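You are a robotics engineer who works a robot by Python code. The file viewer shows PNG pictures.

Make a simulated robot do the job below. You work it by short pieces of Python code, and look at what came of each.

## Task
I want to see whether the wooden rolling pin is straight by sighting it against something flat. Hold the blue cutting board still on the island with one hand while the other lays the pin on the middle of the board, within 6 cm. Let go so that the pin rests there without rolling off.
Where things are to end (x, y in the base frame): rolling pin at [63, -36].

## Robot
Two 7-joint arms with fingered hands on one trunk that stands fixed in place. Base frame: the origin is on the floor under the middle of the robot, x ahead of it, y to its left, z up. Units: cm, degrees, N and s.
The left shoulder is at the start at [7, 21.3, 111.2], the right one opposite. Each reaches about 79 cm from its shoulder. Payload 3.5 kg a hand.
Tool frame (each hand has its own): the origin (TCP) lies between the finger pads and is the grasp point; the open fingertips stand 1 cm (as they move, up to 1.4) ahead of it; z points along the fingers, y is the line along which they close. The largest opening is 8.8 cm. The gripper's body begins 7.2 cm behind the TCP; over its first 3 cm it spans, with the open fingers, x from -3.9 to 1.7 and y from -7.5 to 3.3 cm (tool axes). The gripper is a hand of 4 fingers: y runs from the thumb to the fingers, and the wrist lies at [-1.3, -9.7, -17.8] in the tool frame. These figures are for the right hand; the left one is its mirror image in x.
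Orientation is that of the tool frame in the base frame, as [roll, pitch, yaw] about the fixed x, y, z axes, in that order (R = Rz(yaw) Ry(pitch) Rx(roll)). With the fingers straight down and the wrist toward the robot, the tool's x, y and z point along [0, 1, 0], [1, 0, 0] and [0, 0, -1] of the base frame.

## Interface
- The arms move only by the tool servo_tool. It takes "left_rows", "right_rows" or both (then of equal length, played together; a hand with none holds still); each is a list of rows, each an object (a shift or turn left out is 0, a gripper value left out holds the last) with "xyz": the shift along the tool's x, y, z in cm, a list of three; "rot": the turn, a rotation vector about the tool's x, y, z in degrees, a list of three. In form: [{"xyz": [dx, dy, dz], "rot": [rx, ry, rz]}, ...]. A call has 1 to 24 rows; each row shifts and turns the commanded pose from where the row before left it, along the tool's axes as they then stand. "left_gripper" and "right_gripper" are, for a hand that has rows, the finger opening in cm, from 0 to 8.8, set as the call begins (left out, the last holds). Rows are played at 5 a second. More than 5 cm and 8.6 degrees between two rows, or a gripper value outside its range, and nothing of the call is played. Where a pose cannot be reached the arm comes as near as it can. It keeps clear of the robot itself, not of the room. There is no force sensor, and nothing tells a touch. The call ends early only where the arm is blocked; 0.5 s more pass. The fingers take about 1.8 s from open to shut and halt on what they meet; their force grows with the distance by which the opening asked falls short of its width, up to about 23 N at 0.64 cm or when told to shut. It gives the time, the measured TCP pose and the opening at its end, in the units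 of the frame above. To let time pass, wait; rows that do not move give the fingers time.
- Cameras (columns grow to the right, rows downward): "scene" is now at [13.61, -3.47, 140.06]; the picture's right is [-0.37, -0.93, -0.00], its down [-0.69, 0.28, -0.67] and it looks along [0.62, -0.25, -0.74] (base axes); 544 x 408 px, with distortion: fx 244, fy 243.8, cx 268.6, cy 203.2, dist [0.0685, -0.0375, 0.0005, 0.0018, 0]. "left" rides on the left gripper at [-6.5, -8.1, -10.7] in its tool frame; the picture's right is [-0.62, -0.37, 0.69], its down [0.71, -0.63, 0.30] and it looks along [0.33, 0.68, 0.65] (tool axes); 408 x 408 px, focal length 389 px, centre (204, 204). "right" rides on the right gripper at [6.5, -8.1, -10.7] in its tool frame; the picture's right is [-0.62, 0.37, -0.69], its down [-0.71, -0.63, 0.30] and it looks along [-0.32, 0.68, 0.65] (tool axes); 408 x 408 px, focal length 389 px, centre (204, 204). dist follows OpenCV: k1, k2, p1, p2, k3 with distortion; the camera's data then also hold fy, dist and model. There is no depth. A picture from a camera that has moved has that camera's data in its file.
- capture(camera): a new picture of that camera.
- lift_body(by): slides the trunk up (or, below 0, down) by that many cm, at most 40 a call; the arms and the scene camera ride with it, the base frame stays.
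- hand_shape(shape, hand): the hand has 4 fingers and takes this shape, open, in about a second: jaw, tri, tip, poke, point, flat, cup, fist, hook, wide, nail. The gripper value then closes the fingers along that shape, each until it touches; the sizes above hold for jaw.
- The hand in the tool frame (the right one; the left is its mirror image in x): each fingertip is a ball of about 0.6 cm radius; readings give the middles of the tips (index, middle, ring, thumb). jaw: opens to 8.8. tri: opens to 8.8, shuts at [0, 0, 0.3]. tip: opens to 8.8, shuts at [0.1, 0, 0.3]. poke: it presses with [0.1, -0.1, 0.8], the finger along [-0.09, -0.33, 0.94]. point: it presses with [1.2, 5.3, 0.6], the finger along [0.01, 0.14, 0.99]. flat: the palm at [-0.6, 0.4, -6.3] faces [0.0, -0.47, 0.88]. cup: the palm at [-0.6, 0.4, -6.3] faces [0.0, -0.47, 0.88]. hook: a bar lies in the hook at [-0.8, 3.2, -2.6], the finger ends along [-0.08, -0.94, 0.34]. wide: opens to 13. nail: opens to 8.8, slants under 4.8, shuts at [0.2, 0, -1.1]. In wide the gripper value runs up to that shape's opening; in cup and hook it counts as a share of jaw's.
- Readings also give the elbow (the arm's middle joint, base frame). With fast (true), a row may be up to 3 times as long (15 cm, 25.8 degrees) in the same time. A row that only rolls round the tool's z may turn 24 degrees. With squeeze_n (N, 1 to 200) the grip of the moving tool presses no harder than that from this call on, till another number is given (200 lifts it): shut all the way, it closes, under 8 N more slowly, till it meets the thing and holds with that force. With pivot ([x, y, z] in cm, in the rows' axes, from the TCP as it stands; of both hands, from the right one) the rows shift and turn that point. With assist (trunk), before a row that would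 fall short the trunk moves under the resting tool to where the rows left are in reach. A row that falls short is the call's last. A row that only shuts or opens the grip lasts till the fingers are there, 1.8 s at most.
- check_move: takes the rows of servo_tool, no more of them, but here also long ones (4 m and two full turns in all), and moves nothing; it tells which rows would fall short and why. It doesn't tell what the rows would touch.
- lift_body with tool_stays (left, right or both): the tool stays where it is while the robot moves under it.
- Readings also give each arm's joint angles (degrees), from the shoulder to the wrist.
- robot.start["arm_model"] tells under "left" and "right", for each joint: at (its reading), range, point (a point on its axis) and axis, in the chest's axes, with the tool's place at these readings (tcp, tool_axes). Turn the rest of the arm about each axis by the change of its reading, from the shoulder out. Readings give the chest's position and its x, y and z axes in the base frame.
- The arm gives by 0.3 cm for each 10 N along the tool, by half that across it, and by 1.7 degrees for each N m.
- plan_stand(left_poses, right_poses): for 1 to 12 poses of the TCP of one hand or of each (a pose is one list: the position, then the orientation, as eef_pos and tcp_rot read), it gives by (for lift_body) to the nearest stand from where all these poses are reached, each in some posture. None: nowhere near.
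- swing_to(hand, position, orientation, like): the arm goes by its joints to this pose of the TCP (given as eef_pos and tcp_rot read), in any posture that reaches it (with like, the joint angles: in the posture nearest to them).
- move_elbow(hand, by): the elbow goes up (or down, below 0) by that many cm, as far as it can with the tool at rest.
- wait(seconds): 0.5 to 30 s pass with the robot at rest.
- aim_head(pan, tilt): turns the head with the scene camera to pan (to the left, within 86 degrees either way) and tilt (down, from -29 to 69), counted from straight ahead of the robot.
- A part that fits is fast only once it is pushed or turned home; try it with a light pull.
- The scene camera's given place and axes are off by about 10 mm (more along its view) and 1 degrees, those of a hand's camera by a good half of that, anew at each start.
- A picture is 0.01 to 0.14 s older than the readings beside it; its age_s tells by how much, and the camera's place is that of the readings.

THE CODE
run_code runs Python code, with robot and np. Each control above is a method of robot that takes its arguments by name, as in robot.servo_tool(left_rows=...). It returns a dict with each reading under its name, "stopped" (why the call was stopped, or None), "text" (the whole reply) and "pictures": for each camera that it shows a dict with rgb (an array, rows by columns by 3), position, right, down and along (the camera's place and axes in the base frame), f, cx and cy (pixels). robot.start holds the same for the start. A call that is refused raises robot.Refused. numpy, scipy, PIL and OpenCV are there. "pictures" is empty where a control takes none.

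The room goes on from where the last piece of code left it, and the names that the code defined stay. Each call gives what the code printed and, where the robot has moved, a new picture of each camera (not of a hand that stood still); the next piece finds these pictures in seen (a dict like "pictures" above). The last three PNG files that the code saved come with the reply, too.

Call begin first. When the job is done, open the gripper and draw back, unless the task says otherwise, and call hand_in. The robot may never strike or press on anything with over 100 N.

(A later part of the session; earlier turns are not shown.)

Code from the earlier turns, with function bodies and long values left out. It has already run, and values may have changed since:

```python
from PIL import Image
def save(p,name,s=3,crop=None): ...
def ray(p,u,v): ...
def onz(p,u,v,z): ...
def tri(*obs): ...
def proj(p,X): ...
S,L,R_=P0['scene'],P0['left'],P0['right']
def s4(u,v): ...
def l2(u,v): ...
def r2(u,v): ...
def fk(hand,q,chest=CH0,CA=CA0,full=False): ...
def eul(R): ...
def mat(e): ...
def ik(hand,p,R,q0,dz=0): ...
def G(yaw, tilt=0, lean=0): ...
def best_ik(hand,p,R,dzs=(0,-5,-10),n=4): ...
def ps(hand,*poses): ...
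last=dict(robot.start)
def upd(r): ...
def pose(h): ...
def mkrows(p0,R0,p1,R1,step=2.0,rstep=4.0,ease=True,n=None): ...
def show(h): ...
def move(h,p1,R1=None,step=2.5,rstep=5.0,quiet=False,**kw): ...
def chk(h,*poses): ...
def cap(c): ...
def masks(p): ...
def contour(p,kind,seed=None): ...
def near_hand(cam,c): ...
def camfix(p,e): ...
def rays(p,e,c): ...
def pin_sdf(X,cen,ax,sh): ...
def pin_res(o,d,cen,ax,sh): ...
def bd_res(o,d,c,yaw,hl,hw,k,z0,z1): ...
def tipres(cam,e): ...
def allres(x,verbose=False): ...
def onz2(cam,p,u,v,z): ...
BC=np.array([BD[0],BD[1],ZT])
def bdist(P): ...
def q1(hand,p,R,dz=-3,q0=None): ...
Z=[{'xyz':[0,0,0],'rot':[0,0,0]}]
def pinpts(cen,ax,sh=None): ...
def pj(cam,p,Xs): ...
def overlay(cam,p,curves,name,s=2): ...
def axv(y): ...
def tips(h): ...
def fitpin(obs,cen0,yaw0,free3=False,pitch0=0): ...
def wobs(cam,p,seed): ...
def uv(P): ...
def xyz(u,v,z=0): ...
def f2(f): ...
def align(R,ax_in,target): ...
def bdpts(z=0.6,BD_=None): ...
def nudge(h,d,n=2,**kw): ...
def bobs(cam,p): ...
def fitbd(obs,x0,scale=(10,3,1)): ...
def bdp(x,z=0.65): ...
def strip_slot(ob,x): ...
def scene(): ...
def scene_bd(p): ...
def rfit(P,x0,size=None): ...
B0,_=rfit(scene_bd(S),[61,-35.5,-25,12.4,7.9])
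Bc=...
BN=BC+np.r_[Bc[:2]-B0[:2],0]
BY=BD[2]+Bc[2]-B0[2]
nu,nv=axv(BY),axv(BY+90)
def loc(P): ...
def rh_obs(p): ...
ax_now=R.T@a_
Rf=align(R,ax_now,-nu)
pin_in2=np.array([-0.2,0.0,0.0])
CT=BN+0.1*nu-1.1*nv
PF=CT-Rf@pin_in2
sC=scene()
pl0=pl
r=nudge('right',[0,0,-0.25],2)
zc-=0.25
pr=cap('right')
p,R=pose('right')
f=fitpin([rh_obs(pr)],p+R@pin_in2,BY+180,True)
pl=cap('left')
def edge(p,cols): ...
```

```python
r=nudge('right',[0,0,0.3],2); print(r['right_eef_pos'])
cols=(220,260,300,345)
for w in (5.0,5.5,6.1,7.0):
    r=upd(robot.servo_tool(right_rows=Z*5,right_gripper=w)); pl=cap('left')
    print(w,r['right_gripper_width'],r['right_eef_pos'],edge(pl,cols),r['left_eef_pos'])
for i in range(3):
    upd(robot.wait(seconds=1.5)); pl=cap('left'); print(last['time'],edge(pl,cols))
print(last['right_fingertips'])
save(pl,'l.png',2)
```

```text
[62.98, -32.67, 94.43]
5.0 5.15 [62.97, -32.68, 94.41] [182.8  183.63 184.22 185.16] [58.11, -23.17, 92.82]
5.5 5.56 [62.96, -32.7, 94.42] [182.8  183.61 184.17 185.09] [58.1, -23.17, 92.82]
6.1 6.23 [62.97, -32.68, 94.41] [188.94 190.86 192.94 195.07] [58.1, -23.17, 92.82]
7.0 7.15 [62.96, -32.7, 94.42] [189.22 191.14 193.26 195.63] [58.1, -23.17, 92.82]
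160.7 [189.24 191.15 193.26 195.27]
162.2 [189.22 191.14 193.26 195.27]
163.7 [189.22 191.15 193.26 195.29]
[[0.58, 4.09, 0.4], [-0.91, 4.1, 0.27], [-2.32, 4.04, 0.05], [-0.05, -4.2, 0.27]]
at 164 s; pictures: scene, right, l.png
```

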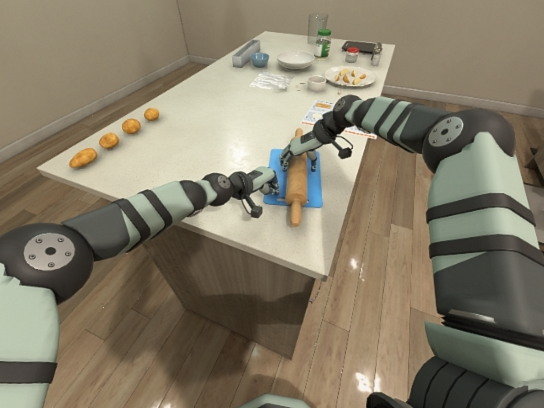

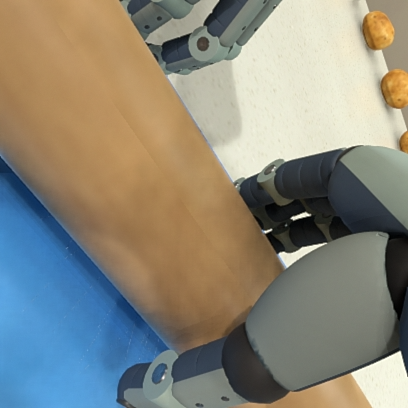

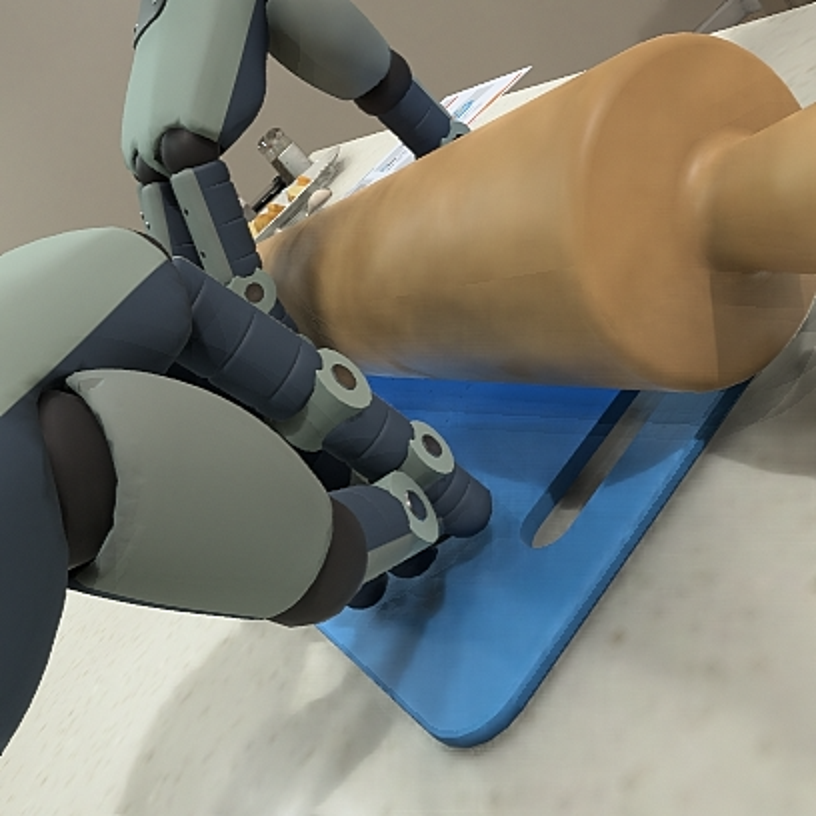

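```python
r=upd(robot.servo_tool(right_rows=Z*5,right_gripper=8.4)); pl=cap('left'); e0=edge(pl,cols); print(r['right_gripper_width'],e0)
upd(robot.wait(seconds=1.5)); pl=cap('left'); e1=edge(pl,cols); print(e1)
if np.abs(e1-e0).max()<1:
    p,R=pose('right')
    r=move('right',p+[0,0,4]+0.2*nv,R,step=0.7); pl=cap('left'); print(edge(pl,cols))
    r=move('right',p+[-2,-2,13],R,step=1.5); pl=cap('left'); print(edge(pl,cols))
    upd(robot.wait(seconds=2)); pl=cap('left'); print(edge(pl,cols)); show('left')
sC=scene(); save(sC,'s.png',4,(150,90,420,270))
```

```text
8.42 [189.24 191.14 193.24 195.29]
[189.23 191.15 193.25 195.29]
right [ 63.22 -32.33  98.32] [179.9   6.3 153.9] w 8.42 q [124.  33.  16.  56. -10. -58. -78.] elb [29.49, -36.34, 122.87] chest [0.37, -0.27, 110.84] t 169.0
  err [ 0.17  0.19 -0.1 ] [0. 0. 0.]
[189.25 191.16 193.24 195.29]
right [ 60.8  -34.75 107.41] [179.9   6.3 153.9] w 8.42 q [135.  34.  13.  53.  -9. -69. -76.] elb [26.88, -36.82, 126.48] chest [0.36, -0.28, 110.84] t 171.5
  err [-0.16 -0.05 -0.01] [0. 0. 0.]
[189.21 191.13 193.24 195.61]
[189.22 191.13 193.26 195.28]
left [ 58.1  -23.16  92.82] [153.9  10.5  29.6] w 0.02 q [104. -10.  49.  60.  -6.  -7. -46.] elb [35.43, 14.09, 115.84] chest [0.36, -0.28, 110.84] t 173.5
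at 173 s; pictures: scene, right, s.png
```

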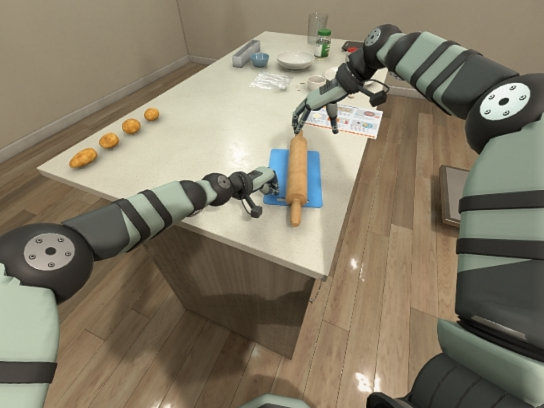

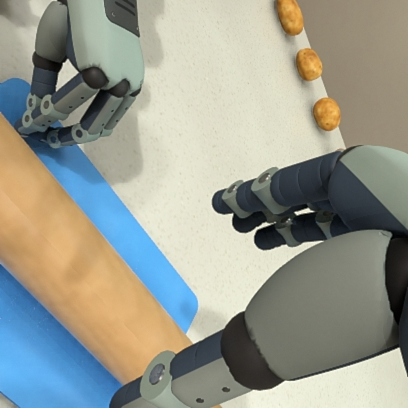

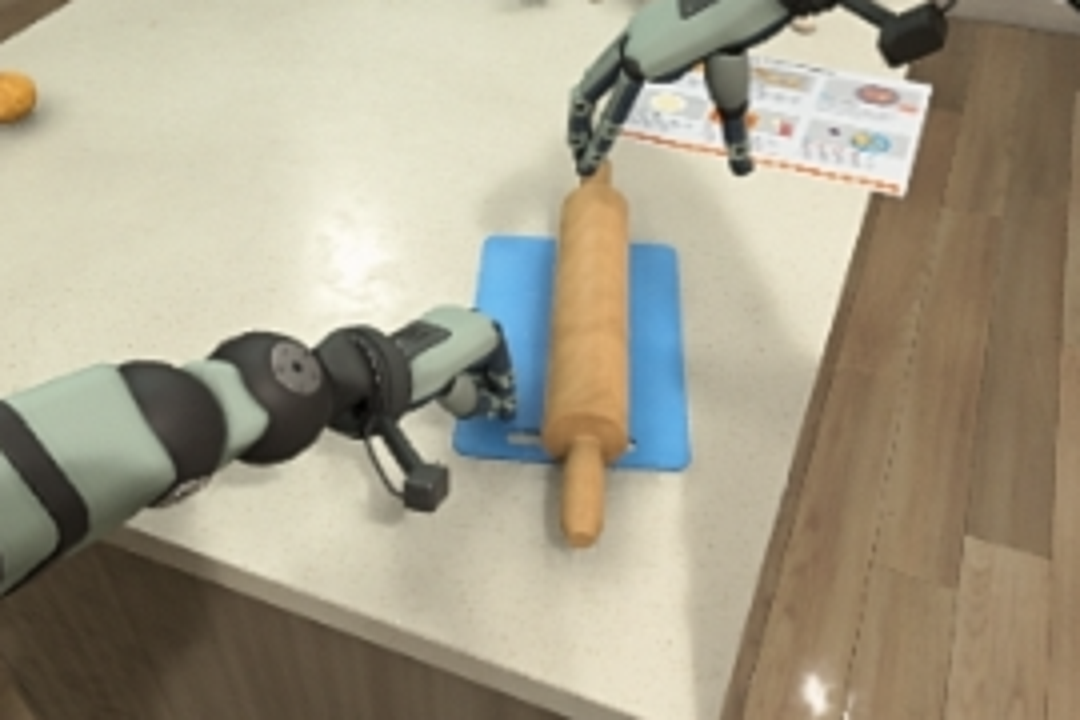

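```python
r=nudge('left',[0,0,1.0],6)
r=nudge('left',1.5*nv+[0,0,4],5)
pr=cap('right'); save(pr,'r0.png',1)
p,R=pose('left')
r=move('left',[50,-8,108],G(-55,15,-6),step=2.0)
r=move('left',[45,8,114],G(-55,5,0),step=2.5,left_gripper=8.8)
r=move('right',[46,-40,116],G(20,0,0),step=2.0,rstep=4)
out=[]
for i in range(3):
    pr=cap('right'); pl=cap('left'); sC=scene()
    c=contour(pr,'wood',tuple(pj('right',pr,np.array([[63.4,-32.3,95]]))[0])); c=c[~near_hand('right',c)]
    f=fitpin([('right',pr,c)],np.array([63.4,-32.3,94.7]),151); bb=rfit(scene_bd(sC),Bc,B0[3:])
    print(last['time'],'pin',f,'board',bb[0],'board shift from start',np.linalg.norm(bb[0][:2]-B0[:2]).round(2))
    if i<2: upd(robot.wait(seconds=5))
BF=BC[:2]+bb[0][:2]-B0[:2]; print('board',BF,'pin-board',np.linalg.norm(f[0][:2]-BF),'pin-target',np.linalg.norm(f[0][:2]-[63,-36]))
overlay('right',pr,pinpts(np.r_[f[0][:2],94.7],axv(f[0][2])),'r.png')
a=Image.fromarray(S['rgb'][0:300,20:420]).resize((800,600),Image.BICUBIC); b_=Image.fromarray(sC['rgb'][0:300,20:420]).resize((800,600),Image.BICUBIC)
Image.fromarray(np.hstack([np.array(a),np.array(b_)])).save('cmp.png')
```

```text
left [ 49.94  -8.11 108.2 ] [165.1   5.9  33.2] w 0.02 q [141.  16.  50. 100.   8. -14. -38.] elb [26.83, 27.17, 132.37] chest [0.44, -0.17, 110.97] t 179.9
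  err [-0.06 -0.11  0.2 ] [ 0.2  -0.16  0.21]
left [ 44.9    8.08 113.71] [174.6   0.   35.3] w 8.15 q [162.  35.  43. 112.  23. -33. -49.] elb [16.83, 36.76, 134.47] chest [0.3, -0.11, 111.1] t 183.3
  err [-0.1   0.08 -0.29] [-0.4   0.03 -0.3 ]
right [ 45.84 -40.23 116.02] [179.8   0.1 110.1] w 8.42 q [171.  56.  35.  85.  72. -35. -84.] elb [12.42, -44.6, 128.19] chest [0.24, 0.0, 111.22] t 187.6
  err [-0.16 -0.23  0.02] [-0.2 -0.1 -0.1]
187.6 pin (array([ 62.52, -32.12, 152.01]), np.float64(1.0477588319037556)) board [ 61.45 -30.4  -27.31] board shift from start 4.52
195.7 pin (array([ 62.55, -32.15, 151.99]), np.float64(1.1170807713651483)) board [ 61.46 -30.4  -27.31] board shift from start 4.52
204.5 pin (array([ 62.55, -32.15, 151.92]), np.float64(1.1463934450994755)) board [ 61.45 -30.39 -27.31] board shift from start 4.52
board [ 63.59 -31.77] pin-board 1.1061256872398777 pin-target 3.87091764578055
at 207 s; pictures: scene, right, left, r0.png, r.png, cmp.png
```

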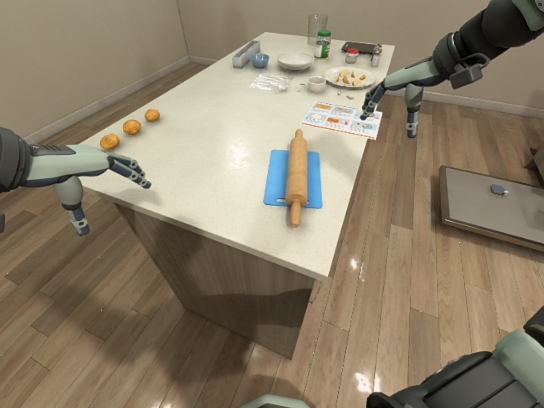

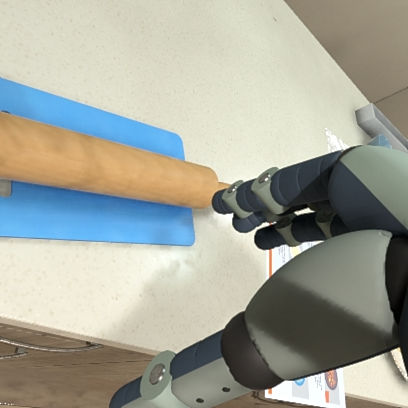

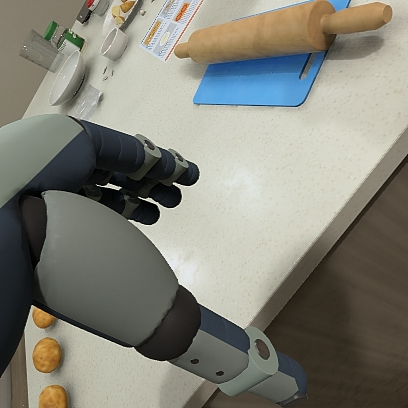

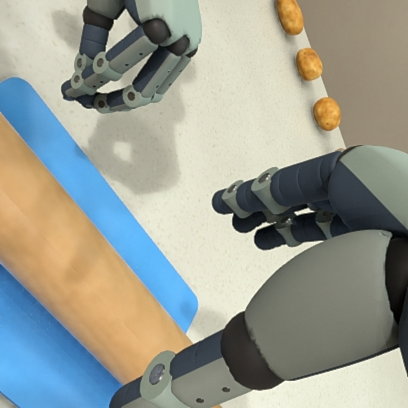

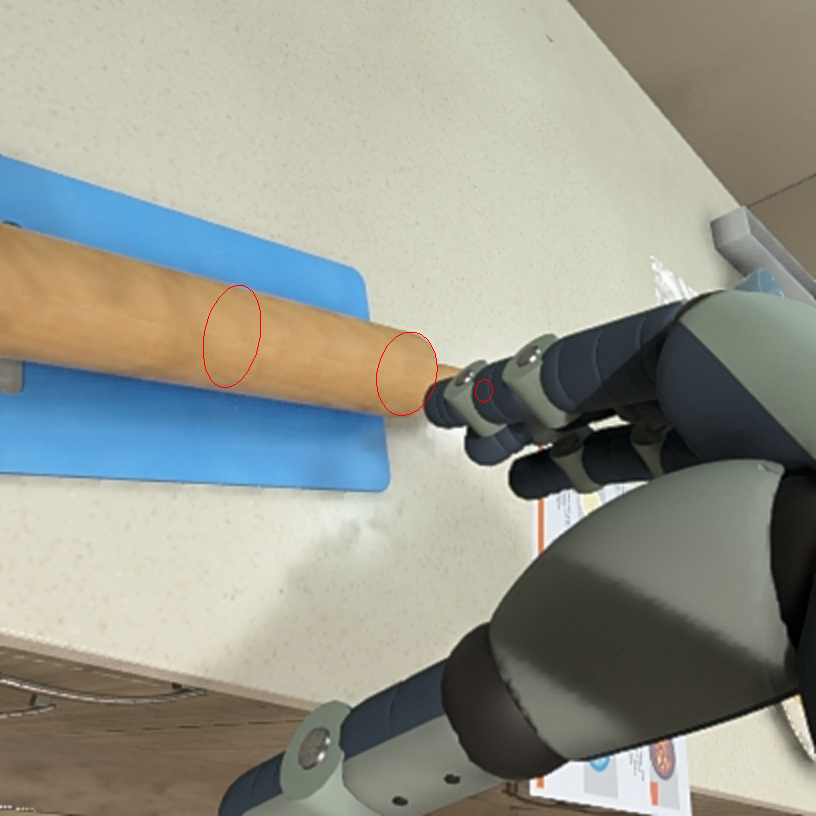

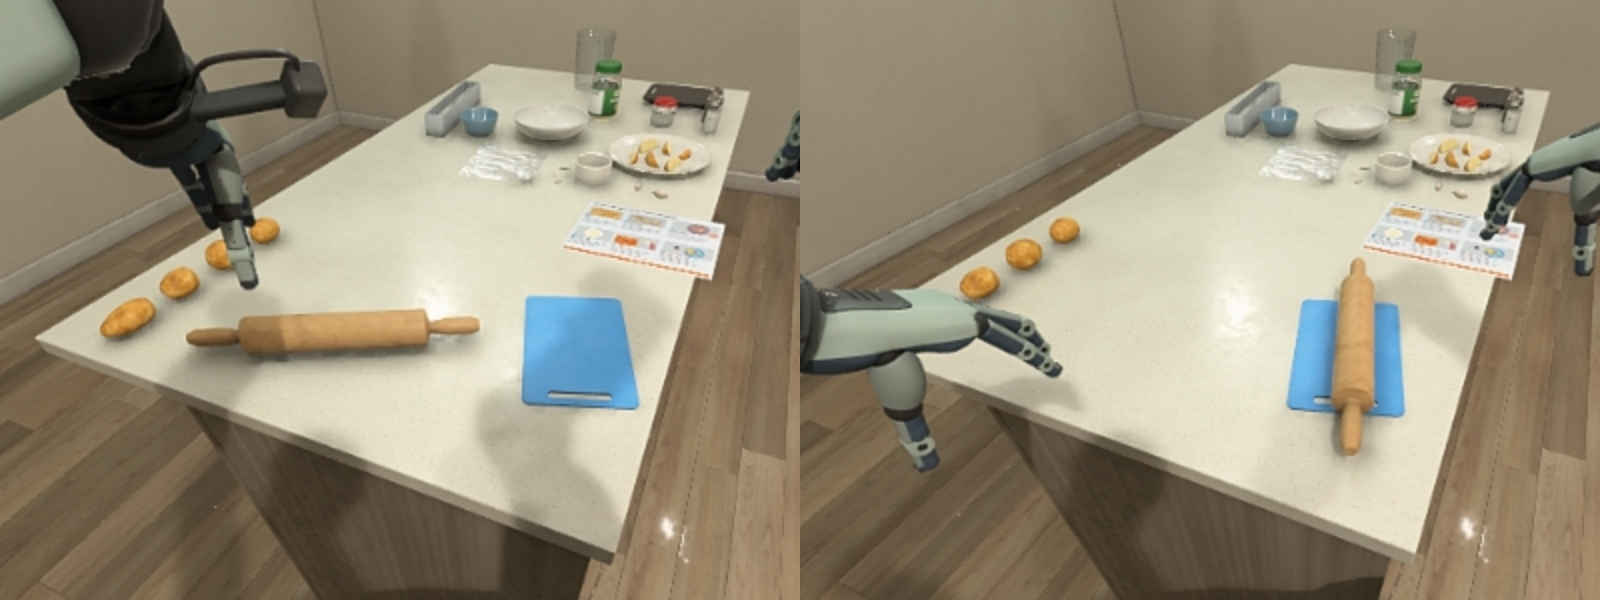

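Request:
hand_in()

```text
Handed in.
```

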